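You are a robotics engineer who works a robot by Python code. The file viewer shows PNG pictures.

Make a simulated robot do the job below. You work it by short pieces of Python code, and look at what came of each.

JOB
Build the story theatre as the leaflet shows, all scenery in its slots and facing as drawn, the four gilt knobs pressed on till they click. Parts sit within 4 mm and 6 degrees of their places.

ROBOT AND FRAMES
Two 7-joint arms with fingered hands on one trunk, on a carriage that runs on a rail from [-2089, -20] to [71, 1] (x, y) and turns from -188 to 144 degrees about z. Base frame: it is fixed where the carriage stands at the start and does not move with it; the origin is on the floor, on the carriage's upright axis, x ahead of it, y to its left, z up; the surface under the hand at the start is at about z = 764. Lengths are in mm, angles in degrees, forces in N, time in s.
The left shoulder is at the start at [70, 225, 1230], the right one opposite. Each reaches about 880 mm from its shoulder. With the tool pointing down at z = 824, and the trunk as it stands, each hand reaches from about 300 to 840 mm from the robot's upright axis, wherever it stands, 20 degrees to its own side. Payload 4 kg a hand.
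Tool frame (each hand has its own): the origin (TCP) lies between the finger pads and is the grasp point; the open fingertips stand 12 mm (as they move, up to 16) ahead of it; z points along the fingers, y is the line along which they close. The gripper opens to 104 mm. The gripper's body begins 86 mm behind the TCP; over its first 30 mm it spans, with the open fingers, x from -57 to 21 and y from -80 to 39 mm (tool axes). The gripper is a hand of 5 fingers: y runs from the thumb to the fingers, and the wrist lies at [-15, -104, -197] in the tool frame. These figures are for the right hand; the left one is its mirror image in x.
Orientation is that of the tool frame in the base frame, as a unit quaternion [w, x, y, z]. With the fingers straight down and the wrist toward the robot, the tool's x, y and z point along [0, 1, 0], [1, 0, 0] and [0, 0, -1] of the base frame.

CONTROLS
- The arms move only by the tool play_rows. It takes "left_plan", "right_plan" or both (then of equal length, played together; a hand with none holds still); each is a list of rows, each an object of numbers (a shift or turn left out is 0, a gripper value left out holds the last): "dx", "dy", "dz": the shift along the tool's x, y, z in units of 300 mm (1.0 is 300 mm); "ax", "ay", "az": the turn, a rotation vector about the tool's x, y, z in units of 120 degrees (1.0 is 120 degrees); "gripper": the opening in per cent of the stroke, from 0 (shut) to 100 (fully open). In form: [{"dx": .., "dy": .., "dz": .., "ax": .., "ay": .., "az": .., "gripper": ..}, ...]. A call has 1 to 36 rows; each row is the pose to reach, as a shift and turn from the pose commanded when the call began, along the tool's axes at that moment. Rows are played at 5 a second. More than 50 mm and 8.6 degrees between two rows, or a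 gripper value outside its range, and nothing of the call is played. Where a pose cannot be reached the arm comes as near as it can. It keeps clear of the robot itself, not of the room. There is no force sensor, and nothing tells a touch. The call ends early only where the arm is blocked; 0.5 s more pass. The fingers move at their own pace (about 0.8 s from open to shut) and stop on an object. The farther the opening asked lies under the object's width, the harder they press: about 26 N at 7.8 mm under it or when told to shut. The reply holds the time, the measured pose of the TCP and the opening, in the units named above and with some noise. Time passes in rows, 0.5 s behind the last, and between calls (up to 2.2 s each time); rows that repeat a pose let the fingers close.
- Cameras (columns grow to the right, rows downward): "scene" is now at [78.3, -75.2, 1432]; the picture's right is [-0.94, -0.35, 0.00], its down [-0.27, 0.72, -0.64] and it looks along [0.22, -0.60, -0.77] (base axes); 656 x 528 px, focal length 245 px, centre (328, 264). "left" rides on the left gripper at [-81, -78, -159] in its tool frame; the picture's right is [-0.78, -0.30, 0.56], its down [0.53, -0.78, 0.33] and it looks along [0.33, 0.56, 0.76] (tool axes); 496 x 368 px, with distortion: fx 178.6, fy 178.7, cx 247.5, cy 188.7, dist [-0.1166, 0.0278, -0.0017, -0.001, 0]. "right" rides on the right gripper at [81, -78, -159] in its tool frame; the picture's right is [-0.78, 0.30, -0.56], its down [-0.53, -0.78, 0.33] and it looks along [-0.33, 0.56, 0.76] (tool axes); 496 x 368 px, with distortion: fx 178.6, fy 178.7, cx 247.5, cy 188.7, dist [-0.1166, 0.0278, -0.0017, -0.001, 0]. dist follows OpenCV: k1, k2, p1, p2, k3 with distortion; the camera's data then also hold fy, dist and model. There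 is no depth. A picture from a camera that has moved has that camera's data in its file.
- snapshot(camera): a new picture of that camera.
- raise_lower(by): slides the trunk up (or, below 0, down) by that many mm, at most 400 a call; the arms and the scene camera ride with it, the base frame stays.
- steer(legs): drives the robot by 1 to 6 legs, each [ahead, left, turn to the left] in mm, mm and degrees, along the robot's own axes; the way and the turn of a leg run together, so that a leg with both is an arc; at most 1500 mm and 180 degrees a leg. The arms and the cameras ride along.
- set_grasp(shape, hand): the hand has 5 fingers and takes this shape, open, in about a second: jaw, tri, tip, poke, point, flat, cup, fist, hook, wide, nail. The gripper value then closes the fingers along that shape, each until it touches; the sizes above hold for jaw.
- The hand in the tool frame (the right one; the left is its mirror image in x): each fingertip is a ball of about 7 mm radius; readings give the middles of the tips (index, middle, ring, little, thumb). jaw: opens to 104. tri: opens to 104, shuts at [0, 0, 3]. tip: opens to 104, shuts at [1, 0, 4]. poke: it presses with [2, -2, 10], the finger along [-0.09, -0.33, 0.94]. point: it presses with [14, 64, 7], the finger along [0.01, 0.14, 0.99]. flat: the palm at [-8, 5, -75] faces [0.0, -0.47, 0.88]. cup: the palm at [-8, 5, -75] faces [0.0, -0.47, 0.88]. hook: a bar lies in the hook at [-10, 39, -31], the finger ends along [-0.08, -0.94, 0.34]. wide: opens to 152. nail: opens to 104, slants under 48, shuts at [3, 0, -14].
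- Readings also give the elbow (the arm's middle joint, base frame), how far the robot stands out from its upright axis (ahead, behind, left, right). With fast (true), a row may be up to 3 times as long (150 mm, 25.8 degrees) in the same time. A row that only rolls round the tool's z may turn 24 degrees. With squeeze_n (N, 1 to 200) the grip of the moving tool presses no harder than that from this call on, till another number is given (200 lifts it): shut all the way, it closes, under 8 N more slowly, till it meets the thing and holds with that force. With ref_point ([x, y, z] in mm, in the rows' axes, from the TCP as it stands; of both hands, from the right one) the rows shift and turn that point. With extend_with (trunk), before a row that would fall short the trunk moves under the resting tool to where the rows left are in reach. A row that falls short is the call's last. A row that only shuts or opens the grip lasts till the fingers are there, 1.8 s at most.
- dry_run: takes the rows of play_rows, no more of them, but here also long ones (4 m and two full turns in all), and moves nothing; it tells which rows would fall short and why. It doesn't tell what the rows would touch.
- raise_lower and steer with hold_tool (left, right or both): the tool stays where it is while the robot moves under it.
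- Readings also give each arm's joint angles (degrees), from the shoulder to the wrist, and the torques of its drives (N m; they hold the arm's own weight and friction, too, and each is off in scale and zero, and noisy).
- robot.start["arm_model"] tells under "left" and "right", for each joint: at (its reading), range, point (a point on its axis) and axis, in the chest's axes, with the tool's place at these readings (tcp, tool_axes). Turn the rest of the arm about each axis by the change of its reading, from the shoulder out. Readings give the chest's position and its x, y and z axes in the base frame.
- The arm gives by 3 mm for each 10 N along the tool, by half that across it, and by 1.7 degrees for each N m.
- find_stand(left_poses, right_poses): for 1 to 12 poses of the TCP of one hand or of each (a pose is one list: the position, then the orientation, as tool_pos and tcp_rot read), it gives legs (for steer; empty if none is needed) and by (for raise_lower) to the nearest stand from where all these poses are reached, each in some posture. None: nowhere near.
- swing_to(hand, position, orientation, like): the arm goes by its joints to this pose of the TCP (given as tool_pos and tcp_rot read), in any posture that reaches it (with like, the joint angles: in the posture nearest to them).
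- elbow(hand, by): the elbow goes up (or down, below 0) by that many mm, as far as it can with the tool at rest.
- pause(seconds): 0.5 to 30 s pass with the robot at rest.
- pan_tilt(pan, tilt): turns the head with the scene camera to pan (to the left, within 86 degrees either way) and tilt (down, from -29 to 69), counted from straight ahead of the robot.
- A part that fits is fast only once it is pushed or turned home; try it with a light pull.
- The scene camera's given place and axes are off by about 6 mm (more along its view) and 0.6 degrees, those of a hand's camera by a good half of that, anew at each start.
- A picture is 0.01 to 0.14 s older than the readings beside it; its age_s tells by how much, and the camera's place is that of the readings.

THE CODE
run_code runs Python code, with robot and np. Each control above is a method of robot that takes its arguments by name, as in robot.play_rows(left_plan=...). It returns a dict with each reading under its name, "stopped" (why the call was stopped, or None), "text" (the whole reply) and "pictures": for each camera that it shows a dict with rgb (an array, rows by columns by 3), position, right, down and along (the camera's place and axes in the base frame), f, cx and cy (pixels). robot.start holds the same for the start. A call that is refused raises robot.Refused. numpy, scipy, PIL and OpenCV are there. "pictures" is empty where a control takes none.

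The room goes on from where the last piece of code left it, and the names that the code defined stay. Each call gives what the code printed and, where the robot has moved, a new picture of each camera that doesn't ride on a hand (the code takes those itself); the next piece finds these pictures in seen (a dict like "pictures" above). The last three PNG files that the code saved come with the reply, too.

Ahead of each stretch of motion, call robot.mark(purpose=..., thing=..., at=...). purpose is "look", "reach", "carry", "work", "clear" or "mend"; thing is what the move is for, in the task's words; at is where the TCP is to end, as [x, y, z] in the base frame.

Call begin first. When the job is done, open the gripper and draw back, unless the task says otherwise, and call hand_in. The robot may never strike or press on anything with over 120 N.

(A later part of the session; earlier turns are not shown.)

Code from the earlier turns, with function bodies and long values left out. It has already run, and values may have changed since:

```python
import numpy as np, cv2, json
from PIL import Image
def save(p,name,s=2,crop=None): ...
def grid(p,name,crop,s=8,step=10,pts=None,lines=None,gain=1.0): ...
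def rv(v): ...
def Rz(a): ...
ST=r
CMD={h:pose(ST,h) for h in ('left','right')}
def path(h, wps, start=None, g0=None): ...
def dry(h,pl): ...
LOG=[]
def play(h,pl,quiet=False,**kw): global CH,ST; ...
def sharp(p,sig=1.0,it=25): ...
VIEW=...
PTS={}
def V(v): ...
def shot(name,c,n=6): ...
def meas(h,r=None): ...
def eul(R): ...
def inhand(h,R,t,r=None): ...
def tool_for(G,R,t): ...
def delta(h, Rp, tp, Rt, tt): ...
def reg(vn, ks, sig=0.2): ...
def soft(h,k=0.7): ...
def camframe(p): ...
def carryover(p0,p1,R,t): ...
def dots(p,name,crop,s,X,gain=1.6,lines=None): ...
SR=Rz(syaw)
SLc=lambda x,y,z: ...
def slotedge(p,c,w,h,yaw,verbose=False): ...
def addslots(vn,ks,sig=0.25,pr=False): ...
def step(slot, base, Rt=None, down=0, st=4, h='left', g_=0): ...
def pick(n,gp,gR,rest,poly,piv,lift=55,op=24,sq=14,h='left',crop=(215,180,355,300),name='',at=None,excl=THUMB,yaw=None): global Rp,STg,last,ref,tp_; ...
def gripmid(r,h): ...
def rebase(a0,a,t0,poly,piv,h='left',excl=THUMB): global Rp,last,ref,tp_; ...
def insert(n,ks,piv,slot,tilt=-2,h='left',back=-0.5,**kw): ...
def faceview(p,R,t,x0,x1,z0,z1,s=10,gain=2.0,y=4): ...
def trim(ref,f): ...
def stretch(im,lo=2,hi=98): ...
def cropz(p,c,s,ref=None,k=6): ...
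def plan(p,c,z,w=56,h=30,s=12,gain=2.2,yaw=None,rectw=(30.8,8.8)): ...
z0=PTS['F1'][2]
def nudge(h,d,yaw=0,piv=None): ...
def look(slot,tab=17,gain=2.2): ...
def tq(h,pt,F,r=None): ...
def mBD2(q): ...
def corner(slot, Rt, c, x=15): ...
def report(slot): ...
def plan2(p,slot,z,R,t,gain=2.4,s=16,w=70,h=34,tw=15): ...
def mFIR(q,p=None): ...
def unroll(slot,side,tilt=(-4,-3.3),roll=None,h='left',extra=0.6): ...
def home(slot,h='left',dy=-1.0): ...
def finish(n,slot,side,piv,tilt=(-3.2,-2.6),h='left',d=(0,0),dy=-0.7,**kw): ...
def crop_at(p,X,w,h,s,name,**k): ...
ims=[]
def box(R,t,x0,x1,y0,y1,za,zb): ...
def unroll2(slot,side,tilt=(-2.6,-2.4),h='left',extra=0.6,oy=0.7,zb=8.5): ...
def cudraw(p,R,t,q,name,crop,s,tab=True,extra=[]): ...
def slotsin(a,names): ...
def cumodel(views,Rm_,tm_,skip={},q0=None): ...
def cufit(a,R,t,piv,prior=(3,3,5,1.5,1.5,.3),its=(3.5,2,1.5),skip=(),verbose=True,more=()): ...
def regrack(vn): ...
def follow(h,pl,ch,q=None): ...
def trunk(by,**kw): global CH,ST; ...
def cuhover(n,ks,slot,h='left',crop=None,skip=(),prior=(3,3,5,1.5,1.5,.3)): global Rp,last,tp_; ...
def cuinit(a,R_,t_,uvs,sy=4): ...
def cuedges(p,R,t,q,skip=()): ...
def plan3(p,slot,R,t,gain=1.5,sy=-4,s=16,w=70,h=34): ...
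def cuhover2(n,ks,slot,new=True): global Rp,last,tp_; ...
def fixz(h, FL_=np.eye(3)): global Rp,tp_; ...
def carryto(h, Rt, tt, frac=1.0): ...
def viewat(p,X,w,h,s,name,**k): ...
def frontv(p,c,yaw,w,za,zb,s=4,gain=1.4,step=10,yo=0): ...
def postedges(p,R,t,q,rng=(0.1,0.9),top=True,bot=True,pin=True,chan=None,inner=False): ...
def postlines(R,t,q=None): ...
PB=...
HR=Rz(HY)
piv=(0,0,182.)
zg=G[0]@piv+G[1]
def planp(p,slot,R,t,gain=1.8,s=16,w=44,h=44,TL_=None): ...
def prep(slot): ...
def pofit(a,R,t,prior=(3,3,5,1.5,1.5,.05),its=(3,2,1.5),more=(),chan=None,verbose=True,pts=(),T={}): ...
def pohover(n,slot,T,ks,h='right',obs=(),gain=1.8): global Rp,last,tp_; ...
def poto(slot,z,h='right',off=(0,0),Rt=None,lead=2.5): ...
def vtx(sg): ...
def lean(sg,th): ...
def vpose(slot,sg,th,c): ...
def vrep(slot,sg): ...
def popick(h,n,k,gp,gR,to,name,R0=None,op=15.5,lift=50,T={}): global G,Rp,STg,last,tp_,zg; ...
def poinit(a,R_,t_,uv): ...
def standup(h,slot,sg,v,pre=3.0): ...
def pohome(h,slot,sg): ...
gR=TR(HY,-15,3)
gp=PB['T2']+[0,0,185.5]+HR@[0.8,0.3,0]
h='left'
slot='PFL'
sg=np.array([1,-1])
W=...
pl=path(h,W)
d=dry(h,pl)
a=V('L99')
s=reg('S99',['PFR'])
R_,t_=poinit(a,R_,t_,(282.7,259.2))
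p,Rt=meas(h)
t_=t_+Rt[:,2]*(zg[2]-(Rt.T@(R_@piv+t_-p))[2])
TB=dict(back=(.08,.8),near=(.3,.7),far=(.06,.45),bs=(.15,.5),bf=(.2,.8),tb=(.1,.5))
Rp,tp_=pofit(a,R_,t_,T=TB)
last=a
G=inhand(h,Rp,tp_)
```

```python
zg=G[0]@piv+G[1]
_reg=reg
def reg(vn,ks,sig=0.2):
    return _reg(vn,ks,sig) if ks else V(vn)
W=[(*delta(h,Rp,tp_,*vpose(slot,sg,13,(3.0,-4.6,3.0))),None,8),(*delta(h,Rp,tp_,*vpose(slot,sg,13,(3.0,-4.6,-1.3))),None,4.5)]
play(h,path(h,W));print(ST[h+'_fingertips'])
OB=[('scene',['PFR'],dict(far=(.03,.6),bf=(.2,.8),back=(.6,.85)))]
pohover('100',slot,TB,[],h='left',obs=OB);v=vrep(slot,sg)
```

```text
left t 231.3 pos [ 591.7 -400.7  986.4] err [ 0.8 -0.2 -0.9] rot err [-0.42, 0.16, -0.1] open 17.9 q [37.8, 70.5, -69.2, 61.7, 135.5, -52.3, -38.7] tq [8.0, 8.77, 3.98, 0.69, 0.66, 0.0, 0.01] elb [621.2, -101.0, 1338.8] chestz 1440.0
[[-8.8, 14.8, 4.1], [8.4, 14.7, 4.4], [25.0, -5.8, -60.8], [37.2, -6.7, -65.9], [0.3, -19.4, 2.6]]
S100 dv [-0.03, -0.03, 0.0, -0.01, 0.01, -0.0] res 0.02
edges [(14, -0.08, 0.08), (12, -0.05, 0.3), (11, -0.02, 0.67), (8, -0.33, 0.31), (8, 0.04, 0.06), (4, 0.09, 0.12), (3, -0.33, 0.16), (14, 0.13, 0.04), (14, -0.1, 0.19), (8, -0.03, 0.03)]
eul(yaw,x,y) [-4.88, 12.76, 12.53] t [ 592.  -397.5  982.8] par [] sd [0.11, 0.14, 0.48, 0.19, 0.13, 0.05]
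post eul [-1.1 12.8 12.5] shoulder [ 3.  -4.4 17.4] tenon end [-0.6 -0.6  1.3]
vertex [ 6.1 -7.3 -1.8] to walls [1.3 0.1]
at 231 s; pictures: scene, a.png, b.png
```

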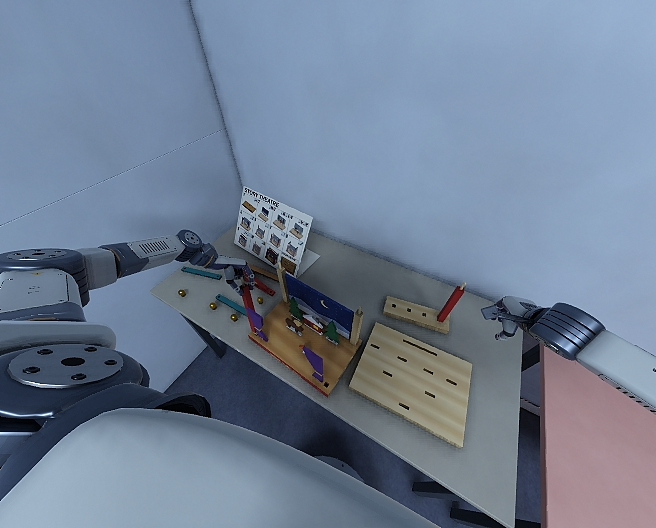

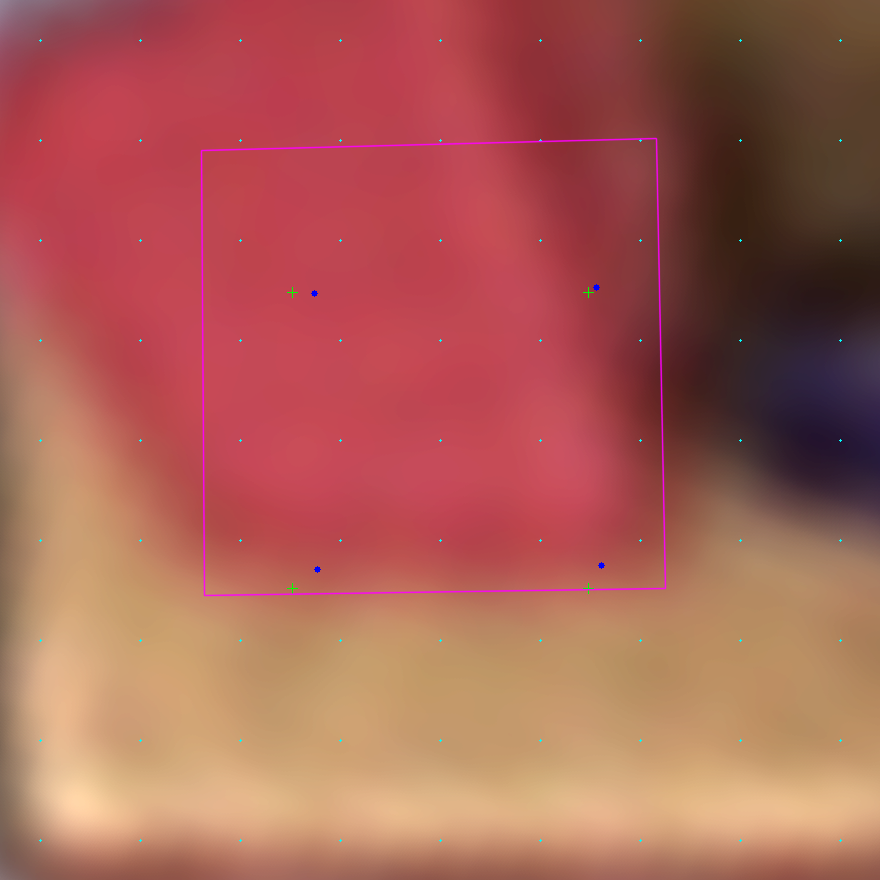

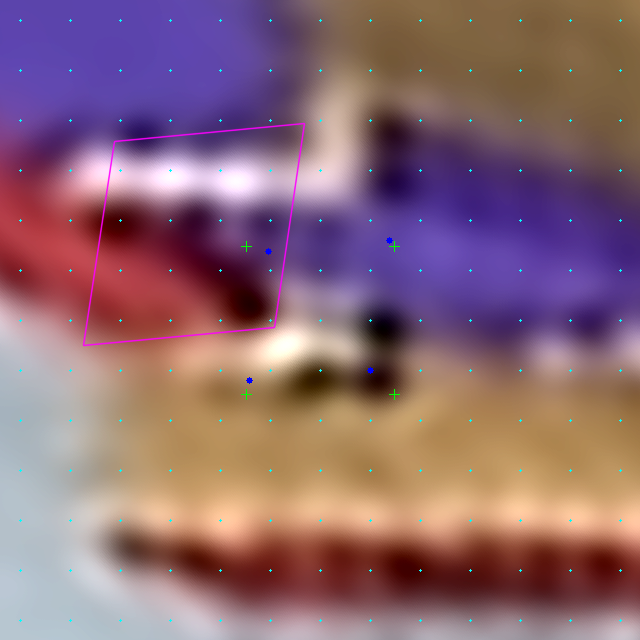

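```python
w=nudge(h,(0.8,-0.8,-2.2));play(h,path(h,[(*w,None,4)]));print(ST[h+'_fingertips'])
pohover('101',slot,TB,[],h='left',obs=OB);v=vrep(slot,sg)
```

```text
left t 232.1 pos [ 593.8 -401.6  986.5] err [ 2.1 -0.3  1.4] rot err [-0.42, 0.16, -0.1] open 16.9 q [37.8, 70.1, -69.1, 60.9, 135.5, -52.6, -39.0] tq [7.54, 8.06, 3.33, 0.23, 0.16, -0.2, 0.0] elb [618.8, -104.6, 1339.3] chestz 1440.0
[[-8.8, 14.8, 4.1], [8.4, 14.7, 4.4], [24.8, -3.8, -65.7], [36.6, -6.1, -69.6], [-0.7, -17.8, 2.6]]
S101 dv [-0.04, -0.01, -0.0, -0.0, 0.01, -0.0] res 0.01
edges [(11, -0.06, 0.15), (14, -0.09, 0.28), (12, 0.13, 0.8), (8, -0.26, 0.1), (8, 0.1, 0.21), (6, -0.41, 0.68), (5, 0.07, 0.35), (14, 0.09, 0.03), (14, -0.27, 0.23), (8, 0.0, 0.06)]
eul(yaw,x,y) [-4.92, 14.12, 12.74] t [ 594.2 -399.9  982.3] par [] sd [0.12, 0.16, 0.48, 0.2, 0.13, 0.05]
post eul [-1.1 14.1 12.7] shoulder [ 4.8 -2.5 18.1] tenon end [1.1 1.6 2.1]
vertex [ 7.8 -4.9 -1.1] to walls [-0.4  2.5]
at 232 s; pictures: scene, a.png, b.png
```

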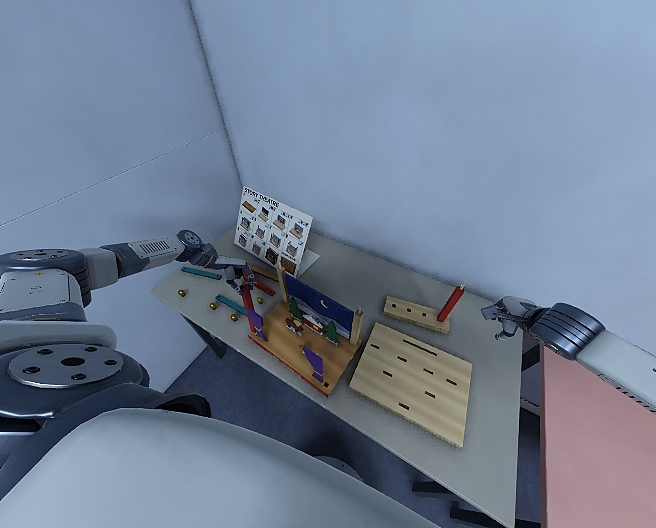

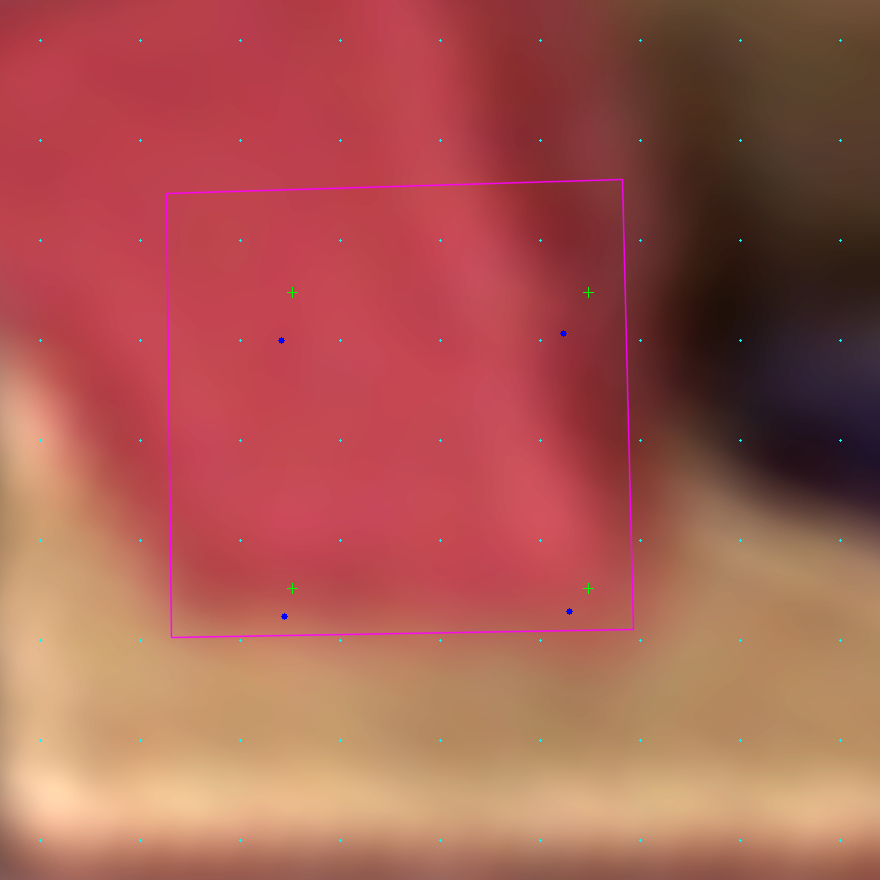

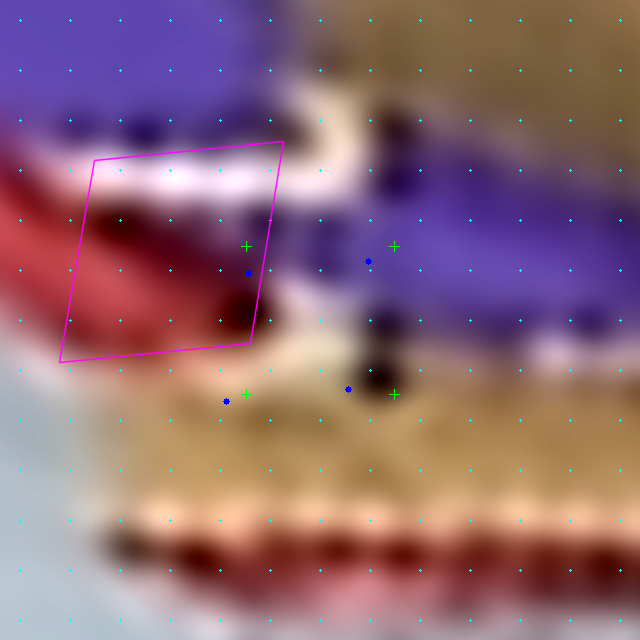

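```python
w0=nudge(h,(-0.5,0,4.0));w1=nudge(h,(-4.5,0,3.5));w2=nudge(h,(-4.5,0,-0.3));play(h,path(h,[(*w0,None,5),(*w1,None,5),(*w2,None,4)]));print(ST[h+'_fingertips'])
pohover('102',slot,TB,[],h='left',obs=OB);v=vrep(slot,sg)
```

```text
left t 233.2 pos [ 588.  -401.4  985.2] err [ 0.8 -0.4  0.4] rot err [-0.31, 0.04, -0.15] open 17.9 q [37.5, 70.5, -69.0, 62.3, 135.2, -51.6, -38.3] tq [6.69, 7.63, 3.08, 0.25, 0.21, -0.18, -0.07] elb [618.8, -101.1, 1338.8] chestz 1440.0
[[-8.8, 14.8, 4.1], [8.4, 14.7, 4.4], [25.3, -5.5, -64.7], [36.6, -6.1, -69.6], [-0.1, -18.0, 3.3]]
S102 dv [-0.01, -0.02, 0.0, -0.01, 0.0, -0.0] res 0.01
edges [(14, 0.01, 0.11), (14, -0.02, 0.19), (11, -0.09, 0.56), (8, -0.3, 0.36), (8, 0.27, 0.23), (5, -0.07, 0.53), (4, 0.2, 0.3), (14, 0.04, 0.04), (13, -0.21, 0.19), (8, -0.17, 0.02)]
eul(yaw,x,y) [-6.78, 14.2, 13.49] t [ 589.8 -399.5  981. ] par [] sd [0.11, 0.15, 0.44, 0.19, 0.13, 0.05]
post eul [-3.  14.2 13.5] shoulder [-0.5 -0.9 17.3] tenon end [-4.2  3.4  1.3]
vertex [ 2.2 -3.4 -2. ] to walls [5.2 4. ]
at 233 s; pictures: scene, a.png, b.png
```

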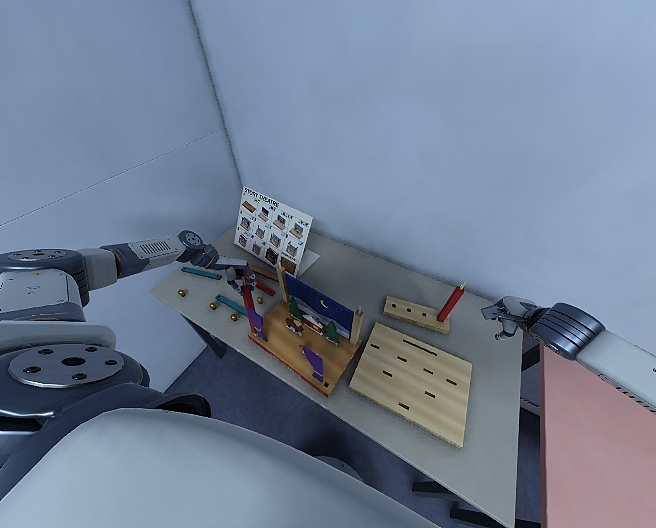

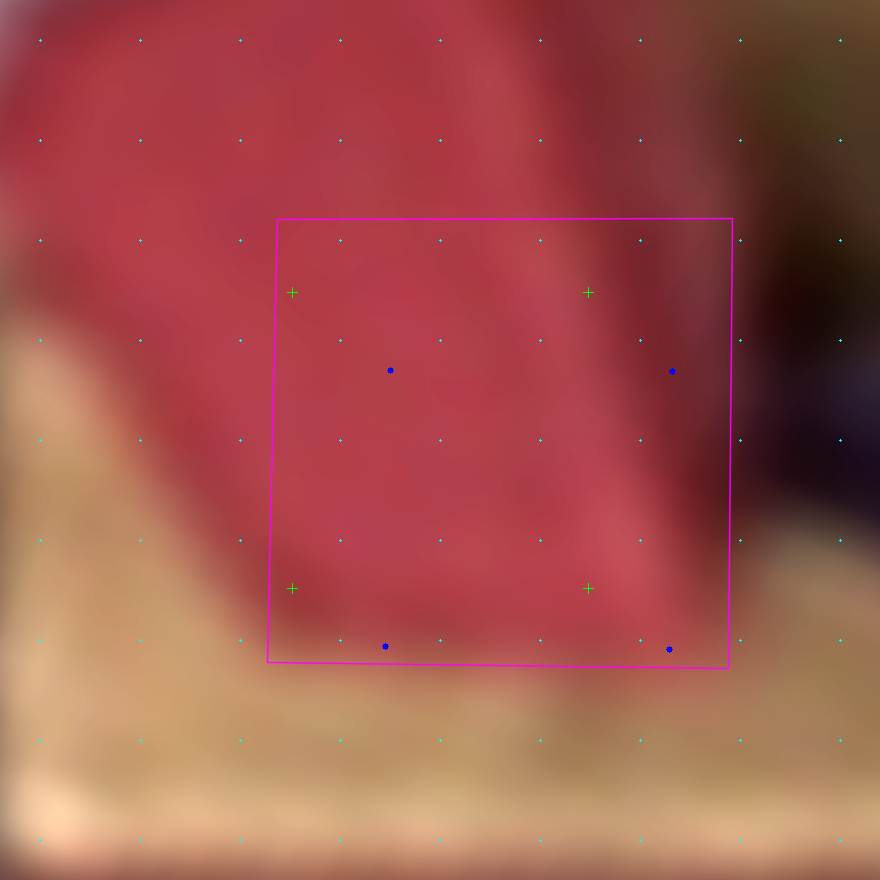

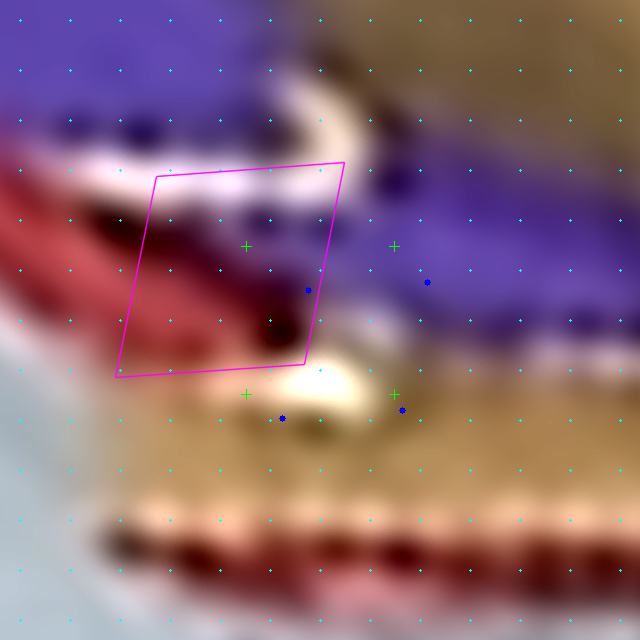

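```python
import inspect
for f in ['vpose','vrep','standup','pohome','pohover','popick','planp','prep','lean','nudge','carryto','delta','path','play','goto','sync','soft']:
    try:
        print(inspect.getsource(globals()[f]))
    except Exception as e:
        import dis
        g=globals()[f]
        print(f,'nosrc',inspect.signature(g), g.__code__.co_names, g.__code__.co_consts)
```

```text
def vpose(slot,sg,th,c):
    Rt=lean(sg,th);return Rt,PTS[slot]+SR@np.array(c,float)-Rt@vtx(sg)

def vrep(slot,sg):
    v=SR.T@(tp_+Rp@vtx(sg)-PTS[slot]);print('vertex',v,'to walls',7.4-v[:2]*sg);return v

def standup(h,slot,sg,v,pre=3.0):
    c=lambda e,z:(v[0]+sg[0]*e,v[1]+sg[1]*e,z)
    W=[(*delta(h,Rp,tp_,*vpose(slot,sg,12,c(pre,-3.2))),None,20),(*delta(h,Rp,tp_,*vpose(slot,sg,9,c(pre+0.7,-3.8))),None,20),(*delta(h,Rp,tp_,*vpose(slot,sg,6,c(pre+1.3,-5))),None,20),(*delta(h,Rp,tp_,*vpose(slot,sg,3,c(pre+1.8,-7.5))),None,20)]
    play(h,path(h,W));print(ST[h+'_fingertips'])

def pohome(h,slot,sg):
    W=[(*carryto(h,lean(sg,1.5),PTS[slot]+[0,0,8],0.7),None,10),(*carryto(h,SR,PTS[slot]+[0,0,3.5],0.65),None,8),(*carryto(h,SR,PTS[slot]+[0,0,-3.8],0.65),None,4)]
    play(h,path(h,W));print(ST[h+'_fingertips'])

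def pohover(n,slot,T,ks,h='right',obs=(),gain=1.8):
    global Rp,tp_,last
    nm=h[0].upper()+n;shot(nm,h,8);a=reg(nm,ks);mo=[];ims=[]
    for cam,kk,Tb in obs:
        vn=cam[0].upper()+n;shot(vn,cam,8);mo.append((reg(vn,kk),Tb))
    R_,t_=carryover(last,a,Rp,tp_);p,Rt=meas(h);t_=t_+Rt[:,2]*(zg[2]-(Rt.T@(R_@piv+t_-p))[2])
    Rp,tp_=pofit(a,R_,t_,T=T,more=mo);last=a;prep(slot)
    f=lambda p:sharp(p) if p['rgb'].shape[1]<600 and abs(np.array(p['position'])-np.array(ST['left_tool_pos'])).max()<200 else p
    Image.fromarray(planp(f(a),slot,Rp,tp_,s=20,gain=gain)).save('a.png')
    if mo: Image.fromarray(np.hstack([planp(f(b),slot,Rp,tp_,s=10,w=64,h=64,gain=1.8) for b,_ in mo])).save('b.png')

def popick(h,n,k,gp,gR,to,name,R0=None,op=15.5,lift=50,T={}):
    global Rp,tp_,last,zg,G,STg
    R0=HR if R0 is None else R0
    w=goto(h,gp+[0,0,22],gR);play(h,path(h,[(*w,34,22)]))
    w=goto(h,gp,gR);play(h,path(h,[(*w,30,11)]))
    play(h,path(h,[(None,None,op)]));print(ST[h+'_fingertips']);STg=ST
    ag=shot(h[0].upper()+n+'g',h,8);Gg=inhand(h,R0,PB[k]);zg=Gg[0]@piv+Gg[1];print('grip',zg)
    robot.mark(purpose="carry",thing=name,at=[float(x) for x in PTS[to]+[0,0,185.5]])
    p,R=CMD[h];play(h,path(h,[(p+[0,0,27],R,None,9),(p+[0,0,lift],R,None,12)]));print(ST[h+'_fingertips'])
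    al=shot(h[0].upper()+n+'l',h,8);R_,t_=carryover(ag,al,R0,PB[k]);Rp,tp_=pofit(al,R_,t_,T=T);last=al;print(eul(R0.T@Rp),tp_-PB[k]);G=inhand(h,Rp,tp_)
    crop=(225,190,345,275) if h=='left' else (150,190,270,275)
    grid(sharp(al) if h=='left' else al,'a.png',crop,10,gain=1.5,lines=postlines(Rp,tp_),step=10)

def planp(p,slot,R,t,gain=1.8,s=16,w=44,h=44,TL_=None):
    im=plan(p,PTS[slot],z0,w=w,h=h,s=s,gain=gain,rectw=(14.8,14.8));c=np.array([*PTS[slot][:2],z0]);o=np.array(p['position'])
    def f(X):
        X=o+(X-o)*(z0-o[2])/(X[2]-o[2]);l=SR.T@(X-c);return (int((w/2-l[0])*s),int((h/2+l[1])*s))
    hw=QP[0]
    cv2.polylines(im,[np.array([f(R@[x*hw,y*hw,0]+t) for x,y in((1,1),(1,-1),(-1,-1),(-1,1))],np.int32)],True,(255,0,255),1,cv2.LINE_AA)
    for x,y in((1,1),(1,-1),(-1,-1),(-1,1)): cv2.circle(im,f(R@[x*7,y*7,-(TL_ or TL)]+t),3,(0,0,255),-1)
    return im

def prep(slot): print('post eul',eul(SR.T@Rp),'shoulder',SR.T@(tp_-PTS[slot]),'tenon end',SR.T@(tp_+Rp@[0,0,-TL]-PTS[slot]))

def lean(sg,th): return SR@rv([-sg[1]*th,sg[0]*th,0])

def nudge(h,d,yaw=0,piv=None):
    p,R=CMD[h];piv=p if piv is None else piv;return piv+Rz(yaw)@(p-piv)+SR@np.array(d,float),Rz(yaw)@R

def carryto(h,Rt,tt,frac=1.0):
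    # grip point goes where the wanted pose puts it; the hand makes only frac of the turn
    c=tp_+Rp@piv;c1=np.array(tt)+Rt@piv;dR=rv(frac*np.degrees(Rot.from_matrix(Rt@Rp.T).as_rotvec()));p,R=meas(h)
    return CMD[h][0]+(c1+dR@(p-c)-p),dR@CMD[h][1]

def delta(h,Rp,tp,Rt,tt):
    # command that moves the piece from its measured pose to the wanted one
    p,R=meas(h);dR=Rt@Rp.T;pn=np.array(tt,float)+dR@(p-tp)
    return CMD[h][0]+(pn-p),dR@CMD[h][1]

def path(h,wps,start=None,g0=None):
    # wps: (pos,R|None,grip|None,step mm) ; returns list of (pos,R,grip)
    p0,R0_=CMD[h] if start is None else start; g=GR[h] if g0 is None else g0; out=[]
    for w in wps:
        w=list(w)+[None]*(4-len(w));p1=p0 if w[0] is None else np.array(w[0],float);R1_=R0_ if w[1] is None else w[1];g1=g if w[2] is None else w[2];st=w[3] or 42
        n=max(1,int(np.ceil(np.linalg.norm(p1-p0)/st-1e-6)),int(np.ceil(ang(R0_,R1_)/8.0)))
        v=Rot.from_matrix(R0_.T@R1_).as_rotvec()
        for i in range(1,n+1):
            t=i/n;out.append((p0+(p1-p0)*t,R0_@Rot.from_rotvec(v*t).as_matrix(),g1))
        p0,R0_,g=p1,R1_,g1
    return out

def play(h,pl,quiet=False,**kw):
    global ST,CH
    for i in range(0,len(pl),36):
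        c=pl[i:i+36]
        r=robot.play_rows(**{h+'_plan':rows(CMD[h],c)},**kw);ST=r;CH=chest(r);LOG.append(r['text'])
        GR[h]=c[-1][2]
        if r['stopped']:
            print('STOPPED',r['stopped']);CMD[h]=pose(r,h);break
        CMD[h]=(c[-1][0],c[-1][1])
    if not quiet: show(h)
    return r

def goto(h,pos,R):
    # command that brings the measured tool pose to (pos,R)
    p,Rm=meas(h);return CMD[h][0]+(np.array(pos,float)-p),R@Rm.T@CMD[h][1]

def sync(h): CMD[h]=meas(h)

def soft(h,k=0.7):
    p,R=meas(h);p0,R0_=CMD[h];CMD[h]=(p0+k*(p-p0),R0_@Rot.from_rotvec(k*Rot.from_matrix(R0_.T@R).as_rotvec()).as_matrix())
at 233 s; pictures: none, as the robot has not moved
```

```python
print(h,slot,sg,CMD[h][0],meas(h)[0]); print(OB, TB if not hasattr(TB,'keys') else list(TB.keys()))
v=vrep(slot,sg)
robot.mark(purpose="carry",thing="red post",at=[553.,-351.,975.])
W=[(*nudge(h,(3.2,-3.2,0.8)),None,6),(*nudge(h,(6.2,-6.0,-0.2)),None,6)]
play(h,path(h,W));print(ST[h+'_fingertips']);print(ST['left_torques'] if 'left_torques' in ST else [k for k in ST.keys()])
pohover('103',slot,TB,[],h='left',obs=OB);v=vrep(slot,sg)
```

```text
left PFL [ 1 -1] [ 587.2 -401.   984.8] [ 588.  -401.4  985.2]
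[('scene', ['PFR'], {'far': (0.03, 0.6), 'bf': (0.2, 0.8), 'back': (0.6, 0.85)})] ['back', 'near', 'far', 'bs', 'bf', 'tb']
vertex [ 2.2 -3.4 -2. ] to walls [5.2 4. ]
left t 234.2 pos [ 593.7 -407.2  982.7] err [ 0.7  0.2 -1.9] rot err [-0.09, 0.14, -0.19] open 16.4 q [38.4, 68.9, -68.8, 59.4, 134.7, -53.3, -38.7] tq [8.72, 8.6, 3.82, 0.76, 0.6, -0.03, -0.04] elb [613.8, -106.9, 1334.8] chestz 1440.0
[[-8.8, 14.8, 4.1], [9.5, 14.6, 4.2], [25.1, -5.3, -63.8], [36.7, -6.2, -68.7], [-0.1, -18.0, 3.3]]
['stopped', 'text', 'time_s', 'left_tool_pos', 'left_tcp_rot', 'left_opening', 'left_shape', 'left_fingertips', 'left_joint angles', 'left_joint torques', 'left_elbow', 'right_tool_pos', 'right_tcp_rot', 'right_opening', 'right_shape', 'right_fingertips', 'right_joint angles', 'right_joint torques', 'right_elbow', "left joints allow a turn about the tool's z of", 'trunk travel left (down, up)', 'robot x, y, heading', 'stands out', 'chest position', 'chest axes', 'head pan, tilt', 'pictures']
S103 dv [-0.04, -0.02, -0.0, -0.01, 0.01, -0.0] res 0.01
edges [(14, -0.01, 0.1), (14, -0.03, 0.16), (11, -0.04, 0.58), (8, -0.04, 0.23), (8, 0.12, 0.12), (4, -0.02, 0.31), (3, -0.12, 0.14), (14, 0.12, 0.05), (14, -0.02, 0.1), (8, -0.11, 0.04)]
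eul(yaw,x,y) [-6.58, 15.75, 15.23] t [ 593.3 -404.7  979.2] par [] sd [0.11, 0.15, 0.44, 0.19, 0.13, 0.05]
post eul [-2.8 15.7 15.2] shoulder [-2.  -1.5 18.1] tenon end [-6.2  3.2  2.4]
vertex [ 0.2 -3.4 -1.3] to walls [7.2 4. ]
at 234 s; pictures: scene, a.png, b.png
```

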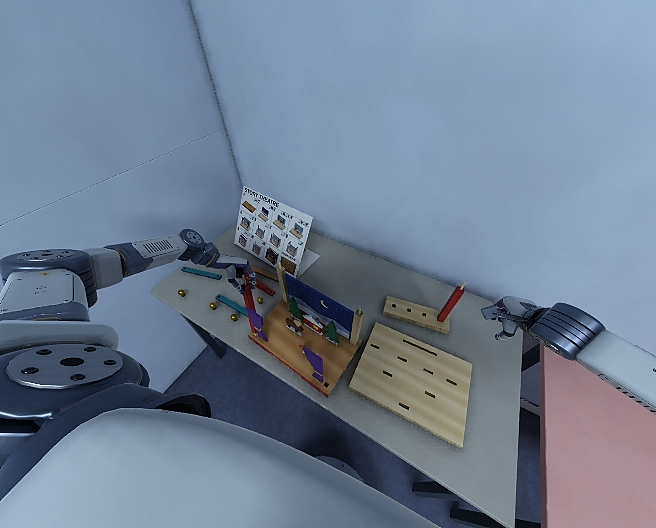

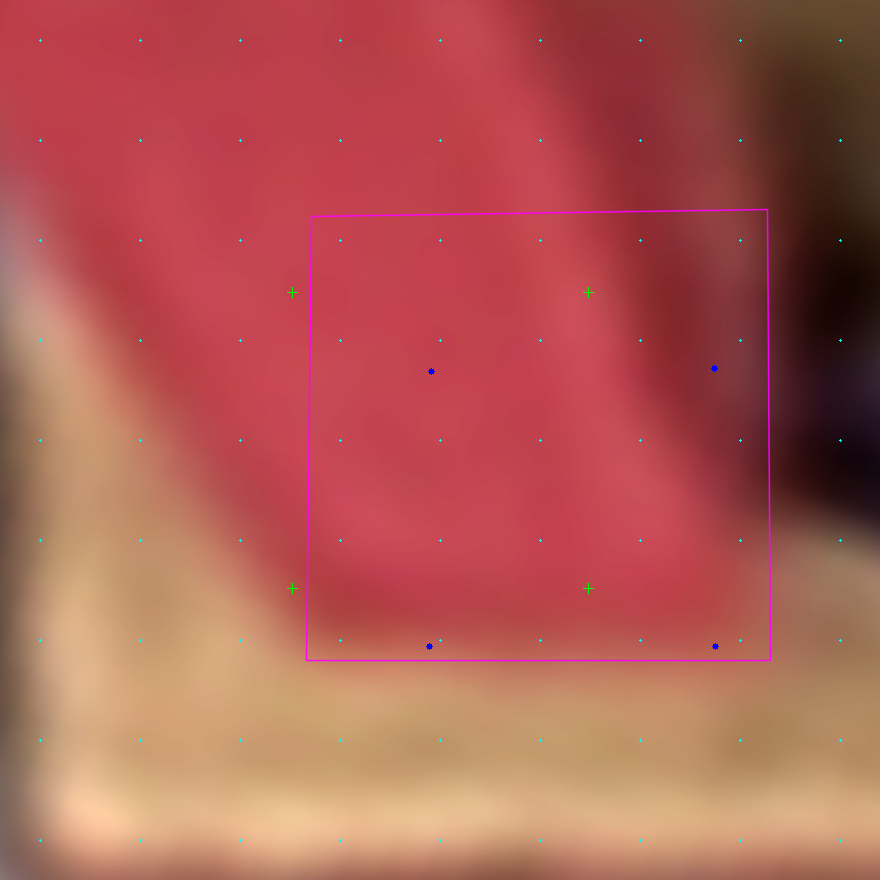

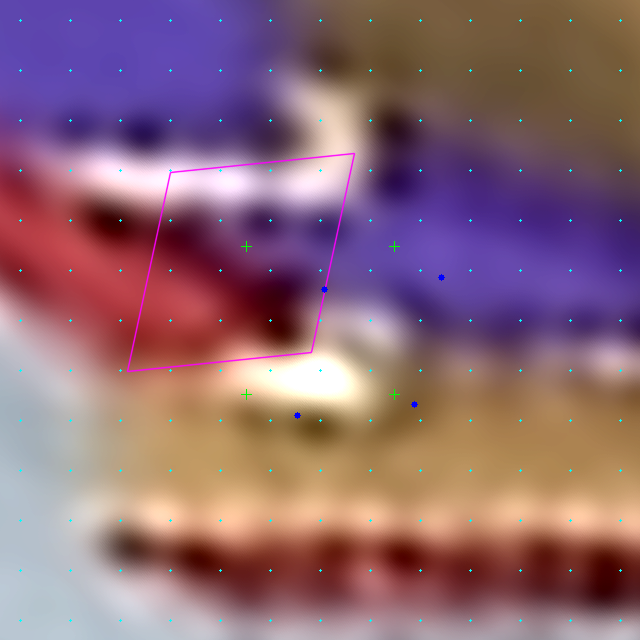

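```python
print([k for k in V.keys()][-30:])
for l in LOG[-5:]: print(l[:700].replace('\n',' | '));print()
ims=[]
for n in ['L100','L101','L102','L103']:
    if n in V:
        ims.append(plan(sharp(reg(n,[])),PTS['PFL'],z0,w=70,h=70,s=7,gain=1.8,rectw=(14.8,14.8)))
Image.fromarray(np.vstack([np.hstack(ims[:2]),np.hstack(ims[2:])]) if len(ims)==4 else np.hstack(ims)).save('a.png')
Gn=inhand('left',Rp,tp_);print(eul(G[0].T@Gn[0]),G[0]@piv+G[1],Gn[0]@piv+Gn[1],zg)
```

```text
Traceback (most recent call last):
  File "code162", line 1, in <module>
    print([k for k in V.keys()][-30:])
                      ^^^^^^
AttributeError: 'function' object has no attribute 'keys'
at 234 s; pictures: none, as the robot has not moved
```

```python
print(list(VIEW.keys())[-24:])
ims=[]
Ls=[k for k in VIEW if k.startswith('L')][-6:]
for n in Ls:
    ims.append(plan(sharp(V(n)),PTS['PFL'],z0,w=70,h=70,s=6,gain=1.8,rectw=(14.8,14.8)))
print(Ls)
Image.fromarray(np.vstack([np.hstack(ims[:3]),np.hstack(ims[3:])])).save('a.png')
Gn=inhand('left',Rp,tp_);print(eul(G[0].T@Gn[0]),G[0]@piv+G[1],Gn[0]@piv+Gn[1],zg)
grid(sharp(V('L103')),'b.png',(200,150,360,290),7,gain=1.6,lines=postlines(Rp,tp_),step=10)
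viewat(V('S103'),PTS['PFL']+[0,0,60],90,90,10,'c.png',gain=1.8,lines=postlines(Rp,tp_),step=10)
```

```text
['L92g', 'L92l', 'L93', 'S93', 'R93', 'L94', 'S94', 'L95', 'S95', 'L96', 'S96', 'L97', 'L98g', 'L98l', 'L99', 'S99', 'L100', 'S100', 'L101', 'S101', 'L102', 'S102', 'L103', 'S103']
['L98l', 'L99', 'L100', 'L101', 'L102', 'L103']
[-0.2  3.2  1.9] [ 0.6 -3.6  3.9] [ 1.5 -1.6  3.7] [ 0.6 -3.6  3.9]
at 234 s; pictures: a.png, b.png, c.png
```

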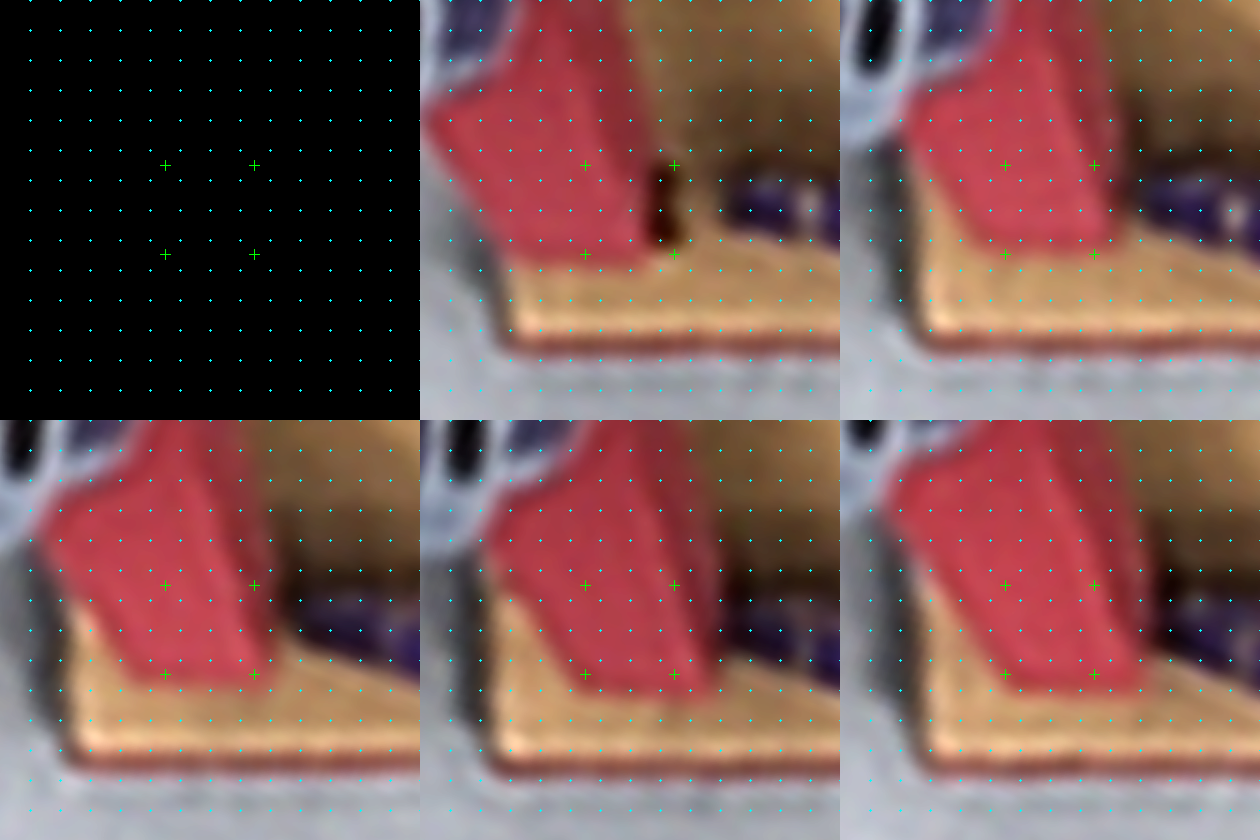

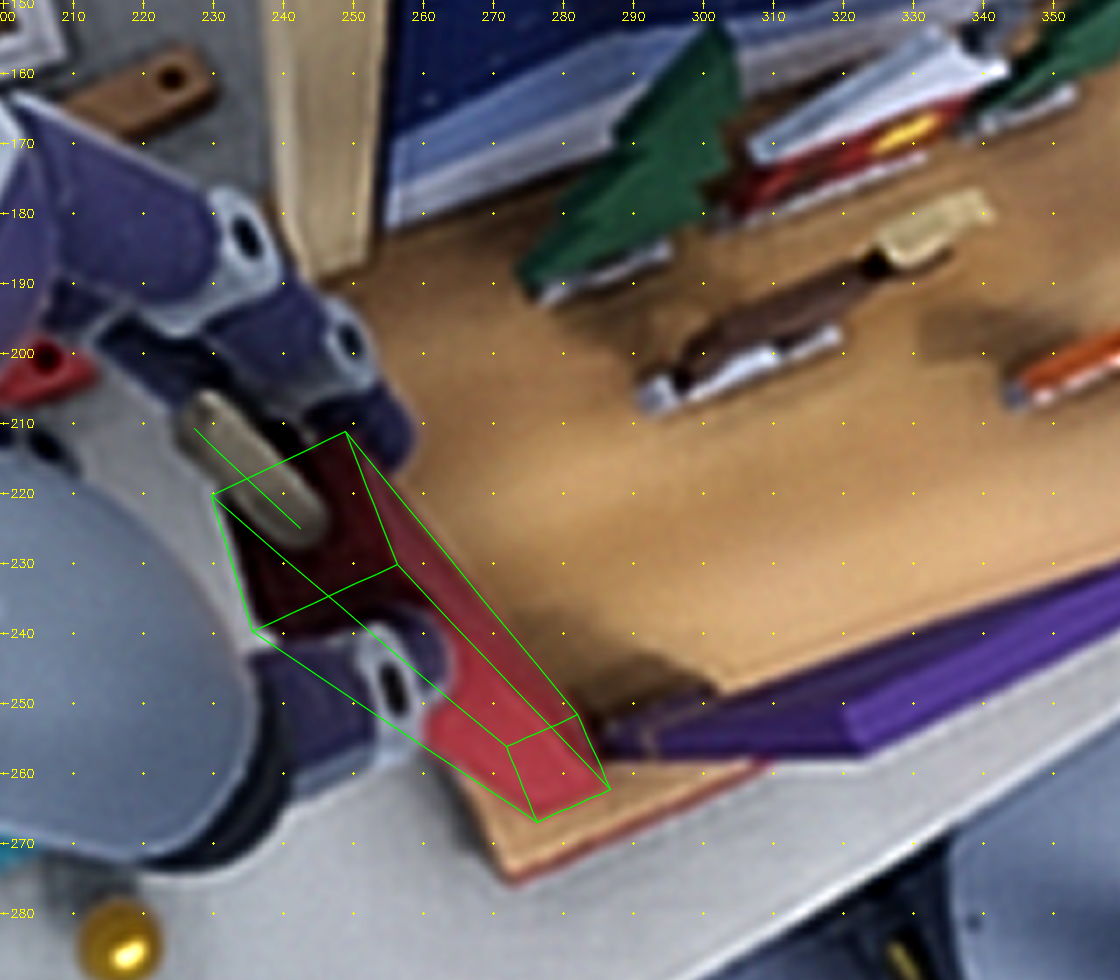

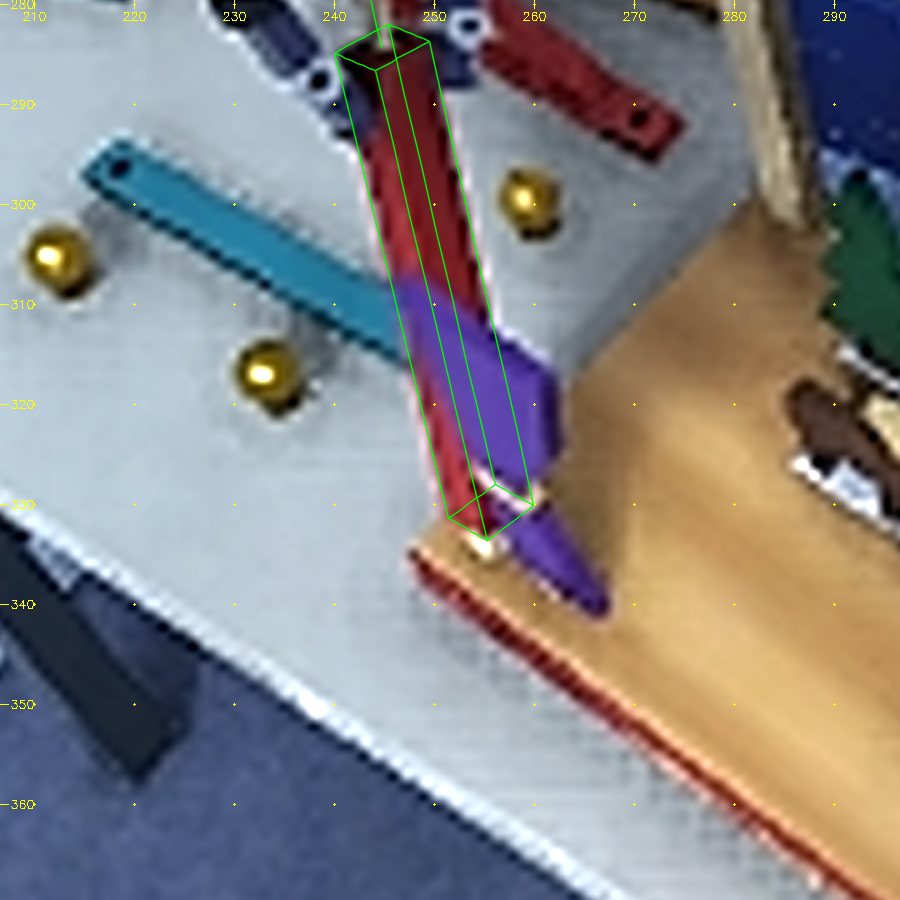

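```python
W=[(*nudge(h,(-0.5,0.5,2.4)),None,1.3)]
play(h,path(h,W));print(ST[h+'_fingertips'])
pohover('104',slot,TB,[],h='left',obs=OB);v=vrep(slot,sg)
Gn=inhand('left',Rp,tp_);print(eul(G[0].T@Gn[0]))
```

```text
left t 235.1 pos [ 592.9 -407.2  985.1] err [ 0.4 -0.3 -1.9] rot err [-0.2, 0.15, -0.16] open 17.0 q [38.3, 69.4, -68.7, 60.2, 134.6, -53.0, -38.4] tq [8.37, 8.73, 4.26, 0.26, 0.79, -0.12, 0.01] elb [615.4, -106.6, 1336.5] chestz 1440.0
[[-8.8, 14.8, 4.1], [9.5, 14.6, 4.2], [25.1, -5.1, -63.0], [36.5, -6.2, -69.6], [-0.1, -18.0, 3.3]]
S104 dv [-0.04, -0.01, -0.0, -0.0, 0.01, -0.0] res 0.01
edges [(14, -0.09, 0.07), (14, -0.06, 0.25), (11, -0.08, 0.56), (8, -0.37, 0.25), (8, 0.07, 0.27), (3, 0.03, 0.31), (4, -0.19, 0.25), (14, 0.29, 0.06), (14, 0.06, 0.15), (8, -0.08, 0.08)]
eul(yaw,x,y) [-6.75, 14.42, 13.42] t [ 593.2 -405.1  980.9] par [] sd [0.12, 0.15, 0.46, 0.19, 0.14, 0.05]
post eul [-2.9 14.4 13.4] shoulder [ 3.5 -5.6 17.4] tenon end [-0.3 -1.3  1.3]
vertex [ 6.2 -8.  -2. ] to walls [ 1.2 -0.6]
[-0.7  2.   0.1]
at 235 s; pictures: scene, a.png, b.png
```

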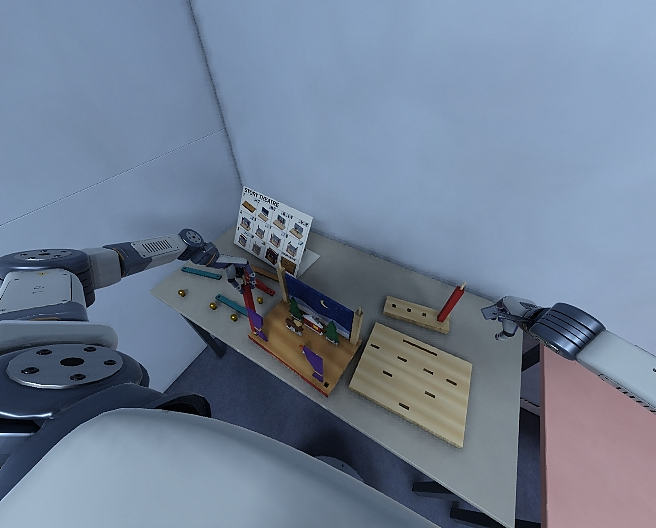

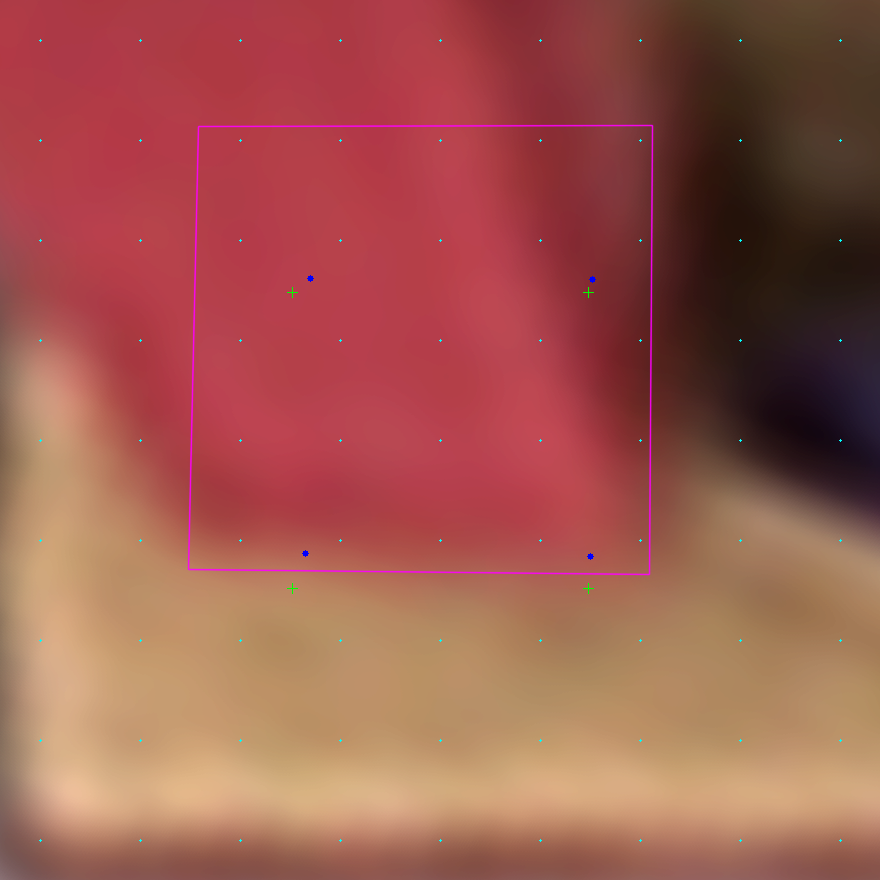

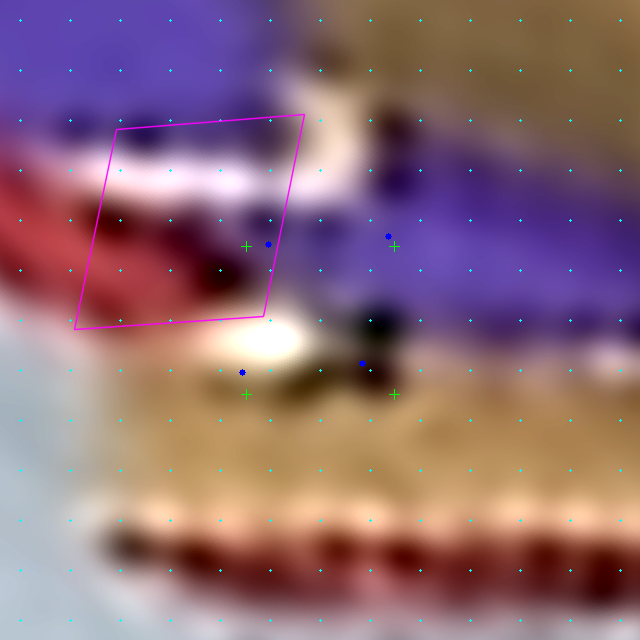

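```python
standup(h,slot,sg,np.array([6.2,-7.4,-2]),pre=1.8)
pohover('105',slot,TB,[],h='left',obs=OB);v=vrep(slot,sg)
Gn=inhand('left',Rp,tp_);print(eul(G[0].T@Gn[0]))
```

```text
left t 236.5 pos [ 565.7 -366.1  989.4] err [ 1.4  0.6 -0.7] rot err [-0.18, 0.25, -0.03] open 16.4 q [22.5, 83.5, -65.6, 87.0, 146.7, -23.8, -52.2] tq [6.16, 9.6, 4.44, 0.26, 0.41, -0.01, -0.05] elb [633.8, -45.6, 1390.7] chestz 1440.0
[[-8.8, 14.8, 4.1], [8.0, 15.2, 3.6], [25.3, -5.9, -61.9], [36.7, -5.8, -67.4], [-0.1, -18.0, 3.3]]
S105 dv [-0.05, -0.0, -0.01, -0.0, 0.02, -0.0] res 0.01
edges [(11, -0.01, 0.32), (14, -0.16, 0.27), (12, -0.23, 0.51), (8, -1.5, 0.53), (8, 0.43, 0.31), (6, 0.09, 0.22), (6, -0.09, 0.33), (14, 0.07, 0.3), (14, -0.33, 0.06), (8, 0.06, 0.06)]
eul(yaw,x,y) [-3.43, 3.6, 3.22] t [ 564.6 -364.1  985.1] par [] sd [0.08, 0.21, 0.58, 0.31, 0.11, 0.05]
post eul [0.4 3.6 3.2] shoulder [ 1.9 -1.4 11.7] tenon end [ 0.9 -0.4 -5.2]
vertex [ 7.9 -7.3 -6.1] to walls [-0.5  0.1]
[-0.4  2.6  0.1]
at 236 s; pictures: scene, a.png, b.png
```

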